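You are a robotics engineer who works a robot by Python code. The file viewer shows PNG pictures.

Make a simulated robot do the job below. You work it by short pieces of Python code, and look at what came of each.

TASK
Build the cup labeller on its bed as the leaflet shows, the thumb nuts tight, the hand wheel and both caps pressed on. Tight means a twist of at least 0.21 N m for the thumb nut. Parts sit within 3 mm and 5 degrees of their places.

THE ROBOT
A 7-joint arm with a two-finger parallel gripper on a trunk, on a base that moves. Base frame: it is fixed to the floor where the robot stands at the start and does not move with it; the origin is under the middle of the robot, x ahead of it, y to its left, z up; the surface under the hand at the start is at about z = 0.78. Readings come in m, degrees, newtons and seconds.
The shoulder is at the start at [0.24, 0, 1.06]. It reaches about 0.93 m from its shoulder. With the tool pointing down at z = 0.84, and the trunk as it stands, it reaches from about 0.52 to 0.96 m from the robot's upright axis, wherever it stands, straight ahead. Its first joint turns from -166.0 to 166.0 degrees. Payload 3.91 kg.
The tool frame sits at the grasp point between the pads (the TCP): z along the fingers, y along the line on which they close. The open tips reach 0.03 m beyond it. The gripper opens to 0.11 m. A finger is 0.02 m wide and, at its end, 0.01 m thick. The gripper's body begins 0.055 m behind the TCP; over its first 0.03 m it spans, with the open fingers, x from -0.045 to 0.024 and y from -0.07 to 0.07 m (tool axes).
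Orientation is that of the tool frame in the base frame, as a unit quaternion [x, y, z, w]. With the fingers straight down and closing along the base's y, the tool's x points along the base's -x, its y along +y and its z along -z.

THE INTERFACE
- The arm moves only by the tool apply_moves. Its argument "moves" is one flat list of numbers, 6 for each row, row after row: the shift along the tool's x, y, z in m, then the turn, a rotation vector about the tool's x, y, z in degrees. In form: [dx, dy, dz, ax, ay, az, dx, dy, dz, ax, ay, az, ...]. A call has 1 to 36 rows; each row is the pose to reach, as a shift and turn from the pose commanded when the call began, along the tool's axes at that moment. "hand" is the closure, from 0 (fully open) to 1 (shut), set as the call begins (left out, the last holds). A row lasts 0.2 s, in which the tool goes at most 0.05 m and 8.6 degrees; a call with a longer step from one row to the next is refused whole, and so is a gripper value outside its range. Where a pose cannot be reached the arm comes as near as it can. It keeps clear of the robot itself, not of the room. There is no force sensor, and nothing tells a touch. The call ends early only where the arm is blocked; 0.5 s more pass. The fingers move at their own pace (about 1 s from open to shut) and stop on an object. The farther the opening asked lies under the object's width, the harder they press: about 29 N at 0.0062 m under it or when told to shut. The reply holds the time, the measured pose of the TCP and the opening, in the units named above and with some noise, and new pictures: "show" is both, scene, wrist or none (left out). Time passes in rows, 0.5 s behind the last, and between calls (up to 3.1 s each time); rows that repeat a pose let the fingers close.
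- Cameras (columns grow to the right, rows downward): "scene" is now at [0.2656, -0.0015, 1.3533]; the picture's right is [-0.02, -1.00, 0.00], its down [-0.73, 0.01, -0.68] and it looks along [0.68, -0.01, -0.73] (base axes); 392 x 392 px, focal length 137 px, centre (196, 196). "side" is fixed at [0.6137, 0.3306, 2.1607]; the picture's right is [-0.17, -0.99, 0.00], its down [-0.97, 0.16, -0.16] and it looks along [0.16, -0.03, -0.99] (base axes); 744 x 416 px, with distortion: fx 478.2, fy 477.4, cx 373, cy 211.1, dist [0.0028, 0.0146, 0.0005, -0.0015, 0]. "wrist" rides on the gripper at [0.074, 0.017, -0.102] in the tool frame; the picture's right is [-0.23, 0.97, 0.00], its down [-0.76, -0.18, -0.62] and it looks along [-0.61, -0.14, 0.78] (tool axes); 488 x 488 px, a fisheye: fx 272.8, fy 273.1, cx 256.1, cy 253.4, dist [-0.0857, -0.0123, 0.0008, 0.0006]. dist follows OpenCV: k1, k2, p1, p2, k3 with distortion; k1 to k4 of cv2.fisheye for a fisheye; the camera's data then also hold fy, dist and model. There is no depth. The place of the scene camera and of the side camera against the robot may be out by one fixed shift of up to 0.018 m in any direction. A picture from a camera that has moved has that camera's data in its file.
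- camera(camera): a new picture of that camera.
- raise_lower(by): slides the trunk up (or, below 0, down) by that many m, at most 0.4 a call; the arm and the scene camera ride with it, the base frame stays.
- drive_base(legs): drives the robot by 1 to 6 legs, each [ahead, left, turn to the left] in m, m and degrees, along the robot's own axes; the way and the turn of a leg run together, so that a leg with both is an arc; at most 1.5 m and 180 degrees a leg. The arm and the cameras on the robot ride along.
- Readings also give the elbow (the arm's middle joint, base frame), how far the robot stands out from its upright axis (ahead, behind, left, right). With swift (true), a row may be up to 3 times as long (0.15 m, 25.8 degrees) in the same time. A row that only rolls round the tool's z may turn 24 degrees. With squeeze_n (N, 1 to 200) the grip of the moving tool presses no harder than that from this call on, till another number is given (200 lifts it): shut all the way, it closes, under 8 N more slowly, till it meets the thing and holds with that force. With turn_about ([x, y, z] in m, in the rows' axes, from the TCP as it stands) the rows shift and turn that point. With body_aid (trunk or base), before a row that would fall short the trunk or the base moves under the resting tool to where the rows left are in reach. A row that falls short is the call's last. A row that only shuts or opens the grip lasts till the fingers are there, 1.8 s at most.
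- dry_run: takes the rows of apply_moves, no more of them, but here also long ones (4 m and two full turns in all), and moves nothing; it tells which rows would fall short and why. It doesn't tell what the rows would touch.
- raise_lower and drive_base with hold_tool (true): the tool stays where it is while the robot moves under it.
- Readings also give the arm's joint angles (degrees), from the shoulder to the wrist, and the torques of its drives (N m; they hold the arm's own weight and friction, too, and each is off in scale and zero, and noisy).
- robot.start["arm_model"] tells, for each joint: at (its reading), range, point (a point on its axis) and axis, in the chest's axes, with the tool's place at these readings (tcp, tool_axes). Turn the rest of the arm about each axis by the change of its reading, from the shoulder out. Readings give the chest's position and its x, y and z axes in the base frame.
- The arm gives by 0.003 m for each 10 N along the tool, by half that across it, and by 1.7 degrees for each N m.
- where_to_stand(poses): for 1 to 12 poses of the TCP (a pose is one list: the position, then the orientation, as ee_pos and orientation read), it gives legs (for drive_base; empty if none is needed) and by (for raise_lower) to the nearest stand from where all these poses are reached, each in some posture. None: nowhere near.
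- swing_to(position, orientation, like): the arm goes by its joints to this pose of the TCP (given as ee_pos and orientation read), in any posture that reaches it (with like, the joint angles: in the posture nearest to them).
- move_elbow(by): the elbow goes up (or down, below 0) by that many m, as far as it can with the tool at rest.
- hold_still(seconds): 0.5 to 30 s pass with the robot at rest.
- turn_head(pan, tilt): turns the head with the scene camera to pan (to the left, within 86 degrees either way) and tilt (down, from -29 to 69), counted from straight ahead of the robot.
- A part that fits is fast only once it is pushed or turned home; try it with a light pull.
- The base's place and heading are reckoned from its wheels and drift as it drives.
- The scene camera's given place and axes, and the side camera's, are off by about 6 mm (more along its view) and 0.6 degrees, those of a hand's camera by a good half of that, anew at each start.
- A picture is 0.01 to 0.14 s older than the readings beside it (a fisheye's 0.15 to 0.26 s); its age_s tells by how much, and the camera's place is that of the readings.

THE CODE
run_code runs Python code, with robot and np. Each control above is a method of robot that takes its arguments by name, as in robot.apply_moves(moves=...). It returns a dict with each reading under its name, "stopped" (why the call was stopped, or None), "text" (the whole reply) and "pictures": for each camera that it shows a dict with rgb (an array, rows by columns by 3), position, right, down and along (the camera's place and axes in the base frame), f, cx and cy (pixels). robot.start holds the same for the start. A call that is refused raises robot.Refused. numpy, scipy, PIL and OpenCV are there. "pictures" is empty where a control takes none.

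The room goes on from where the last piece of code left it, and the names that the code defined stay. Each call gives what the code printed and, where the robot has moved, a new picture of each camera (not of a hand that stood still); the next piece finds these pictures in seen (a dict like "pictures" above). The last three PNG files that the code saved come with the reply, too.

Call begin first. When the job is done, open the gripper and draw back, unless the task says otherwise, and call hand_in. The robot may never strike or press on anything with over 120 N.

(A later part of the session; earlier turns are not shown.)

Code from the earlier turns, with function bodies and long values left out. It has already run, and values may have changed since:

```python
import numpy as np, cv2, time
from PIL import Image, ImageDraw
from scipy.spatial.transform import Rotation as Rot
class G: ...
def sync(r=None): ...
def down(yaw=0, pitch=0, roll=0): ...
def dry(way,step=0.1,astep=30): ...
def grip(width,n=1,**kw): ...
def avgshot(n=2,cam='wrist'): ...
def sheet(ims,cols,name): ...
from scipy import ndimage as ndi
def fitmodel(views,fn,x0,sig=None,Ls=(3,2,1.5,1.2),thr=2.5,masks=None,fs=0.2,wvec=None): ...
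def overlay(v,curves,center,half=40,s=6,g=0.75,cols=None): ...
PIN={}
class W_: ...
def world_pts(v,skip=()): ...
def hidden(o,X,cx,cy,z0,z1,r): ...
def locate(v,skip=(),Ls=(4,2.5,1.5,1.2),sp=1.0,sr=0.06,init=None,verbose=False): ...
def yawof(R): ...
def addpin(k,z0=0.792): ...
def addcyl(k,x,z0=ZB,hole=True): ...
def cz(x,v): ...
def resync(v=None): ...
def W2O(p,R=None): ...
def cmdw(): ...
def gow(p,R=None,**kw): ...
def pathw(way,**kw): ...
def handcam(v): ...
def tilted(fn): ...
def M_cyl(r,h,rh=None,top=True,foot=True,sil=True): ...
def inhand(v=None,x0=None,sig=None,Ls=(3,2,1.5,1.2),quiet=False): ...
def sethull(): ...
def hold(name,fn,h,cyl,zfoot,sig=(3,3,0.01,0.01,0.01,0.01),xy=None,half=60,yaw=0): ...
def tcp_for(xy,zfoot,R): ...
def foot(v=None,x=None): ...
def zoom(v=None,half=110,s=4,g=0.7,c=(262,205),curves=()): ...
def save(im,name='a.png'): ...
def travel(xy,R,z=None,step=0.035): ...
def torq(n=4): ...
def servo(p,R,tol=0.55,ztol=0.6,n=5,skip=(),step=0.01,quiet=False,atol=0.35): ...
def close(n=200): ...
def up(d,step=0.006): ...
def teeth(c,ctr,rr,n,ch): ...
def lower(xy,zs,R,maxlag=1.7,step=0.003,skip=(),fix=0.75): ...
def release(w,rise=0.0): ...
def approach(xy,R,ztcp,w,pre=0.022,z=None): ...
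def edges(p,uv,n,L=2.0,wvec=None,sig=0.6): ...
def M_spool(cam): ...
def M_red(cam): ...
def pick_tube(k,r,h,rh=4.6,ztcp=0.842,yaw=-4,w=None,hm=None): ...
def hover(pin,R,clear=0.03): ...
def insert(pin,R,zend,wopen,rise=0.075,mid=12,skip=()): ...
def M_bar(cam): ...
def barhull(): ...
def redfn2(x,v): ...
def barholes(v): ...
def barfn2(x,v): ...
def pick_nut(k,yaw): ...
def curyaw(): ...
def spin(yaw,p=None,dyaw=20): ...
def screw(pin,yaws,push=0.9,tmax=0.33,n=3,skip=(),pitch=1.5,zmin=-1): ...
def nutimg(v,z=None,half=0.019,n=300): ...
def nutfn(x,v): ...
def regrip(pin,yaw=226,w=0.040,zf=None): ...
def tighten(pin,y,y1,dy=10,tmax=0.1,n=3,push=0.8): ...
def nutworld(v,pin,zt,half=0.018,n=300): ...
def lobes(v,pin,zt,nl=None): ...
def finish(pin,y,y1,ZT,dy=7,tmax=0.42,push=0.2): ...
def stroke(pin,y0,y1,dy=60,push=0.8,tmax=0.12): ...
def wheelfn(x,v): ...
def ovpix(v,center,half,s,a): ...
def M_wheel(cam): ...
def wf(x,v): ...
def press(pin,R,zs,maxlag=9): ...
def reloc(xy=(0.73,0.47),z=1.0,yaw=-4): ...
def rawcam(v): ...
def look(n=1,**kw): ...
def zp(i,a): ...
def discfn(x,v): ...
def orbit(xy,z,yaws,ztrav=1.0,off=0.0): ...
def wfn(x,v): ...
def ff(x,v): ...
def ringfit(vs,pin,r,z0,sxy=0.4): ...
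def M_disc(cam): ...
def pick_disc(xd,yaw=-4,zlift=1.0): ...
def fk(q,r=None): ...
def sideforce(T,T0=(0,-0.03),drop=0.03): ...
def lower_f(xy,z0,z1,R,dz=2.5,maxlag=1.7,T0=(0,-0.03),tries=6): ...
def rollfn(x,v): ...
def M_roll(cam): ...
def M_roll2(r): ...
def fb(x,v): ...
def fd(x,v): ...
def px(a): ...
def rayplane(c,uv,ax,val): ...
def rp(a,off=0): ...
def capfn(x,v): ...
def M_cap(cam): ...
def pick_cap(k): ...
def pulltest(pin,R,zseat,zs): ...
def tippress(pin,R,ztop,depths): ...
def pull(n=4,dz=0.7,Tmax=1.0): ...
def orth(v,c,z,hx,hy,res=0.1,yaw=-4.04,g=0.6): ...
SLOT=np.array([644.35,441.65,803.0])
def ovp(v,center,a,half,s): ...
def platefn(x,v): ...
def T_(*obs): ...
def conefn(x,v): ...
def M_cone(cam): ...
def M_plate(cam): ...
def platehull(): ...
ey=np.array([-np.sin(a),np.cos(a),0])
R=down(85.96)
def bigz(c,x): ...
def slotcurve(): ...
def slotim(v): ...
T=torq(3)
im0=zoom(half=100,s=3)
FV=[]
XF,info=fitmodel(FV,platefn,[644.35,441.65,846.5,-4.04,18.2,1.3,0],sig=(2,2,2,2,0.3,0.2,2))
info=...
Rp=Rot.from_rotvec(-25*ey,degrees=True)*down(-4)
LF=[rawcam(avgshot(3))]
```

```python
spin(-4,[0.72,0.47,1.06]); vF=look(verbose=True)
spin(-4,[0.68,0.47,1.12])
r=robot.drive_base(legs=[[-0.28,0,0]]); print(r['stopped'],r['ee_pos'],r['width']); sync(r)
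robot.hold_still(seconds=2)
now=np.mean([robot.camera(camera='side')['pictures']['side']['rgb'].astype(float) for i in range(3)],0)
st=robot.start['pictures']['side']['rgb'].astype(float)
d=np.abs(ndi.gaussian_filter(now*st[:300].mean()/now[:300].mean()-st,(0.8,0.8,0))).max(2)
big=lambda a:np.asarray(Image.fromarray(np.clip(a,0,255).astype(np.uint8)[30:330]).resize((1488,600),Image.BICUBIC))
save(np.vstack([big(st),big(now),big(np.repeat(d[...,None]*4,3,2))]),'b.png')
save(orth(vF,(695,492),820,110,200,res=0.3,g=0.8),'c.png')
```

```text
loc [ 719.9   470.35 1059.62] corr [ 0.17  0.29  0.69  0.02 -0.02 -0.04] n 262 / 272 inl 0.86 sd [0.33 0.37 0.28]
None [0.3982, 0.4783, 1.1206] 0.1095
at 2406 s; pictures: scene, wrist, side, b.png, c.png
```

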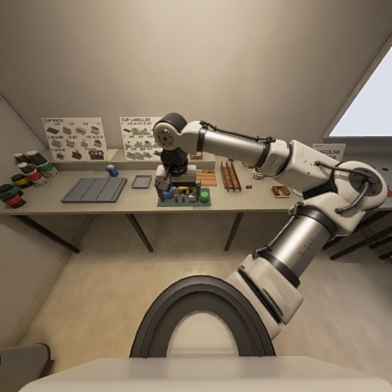

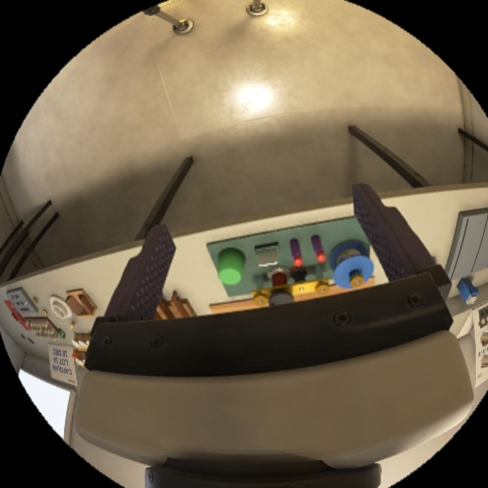

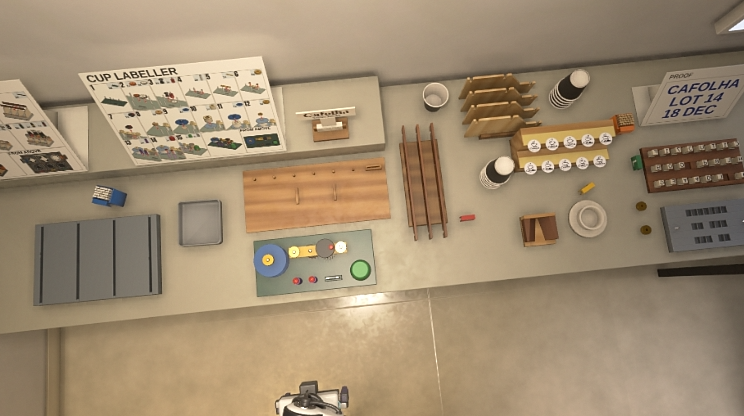

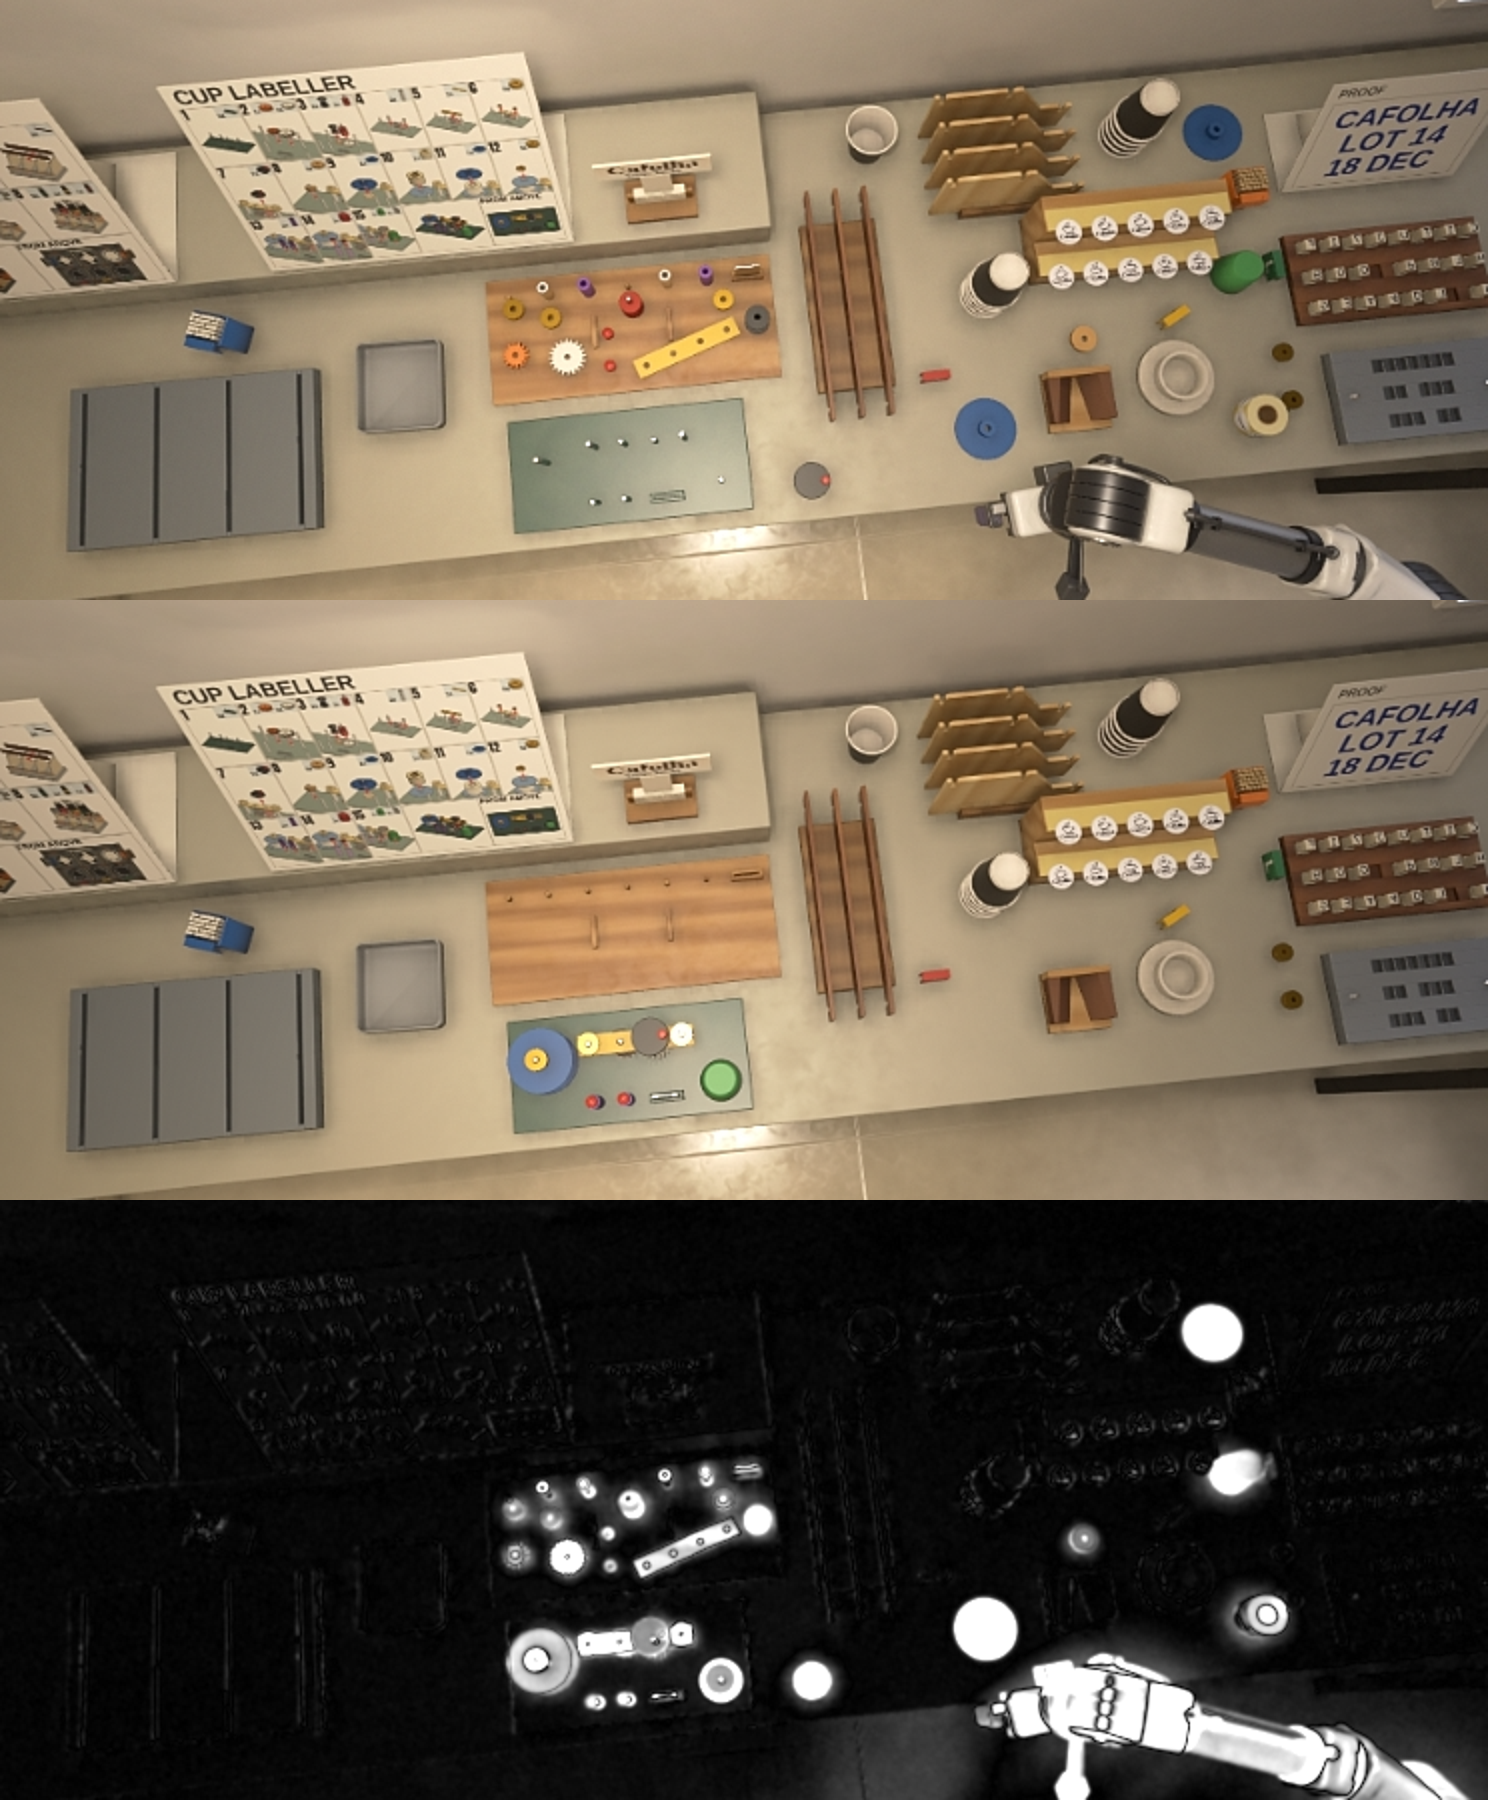

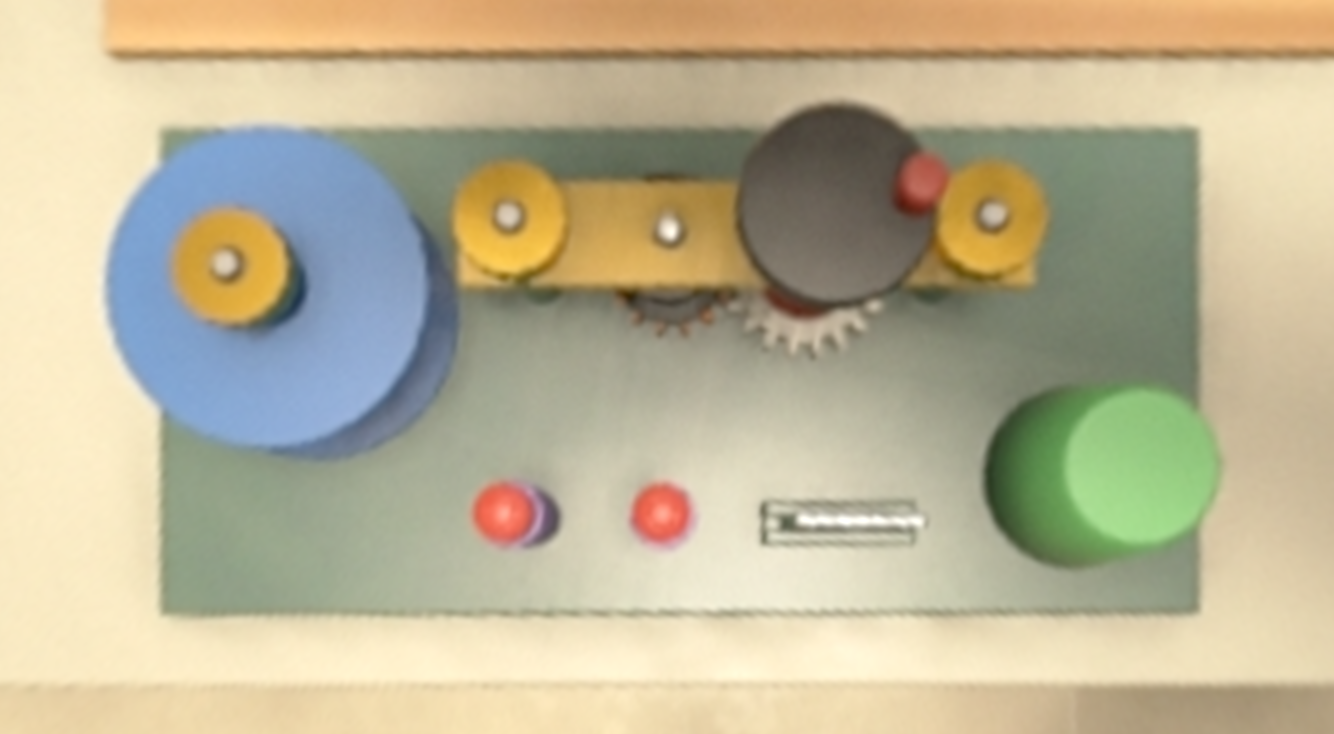

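Request:
hand_in()

```text
Handed in.
```

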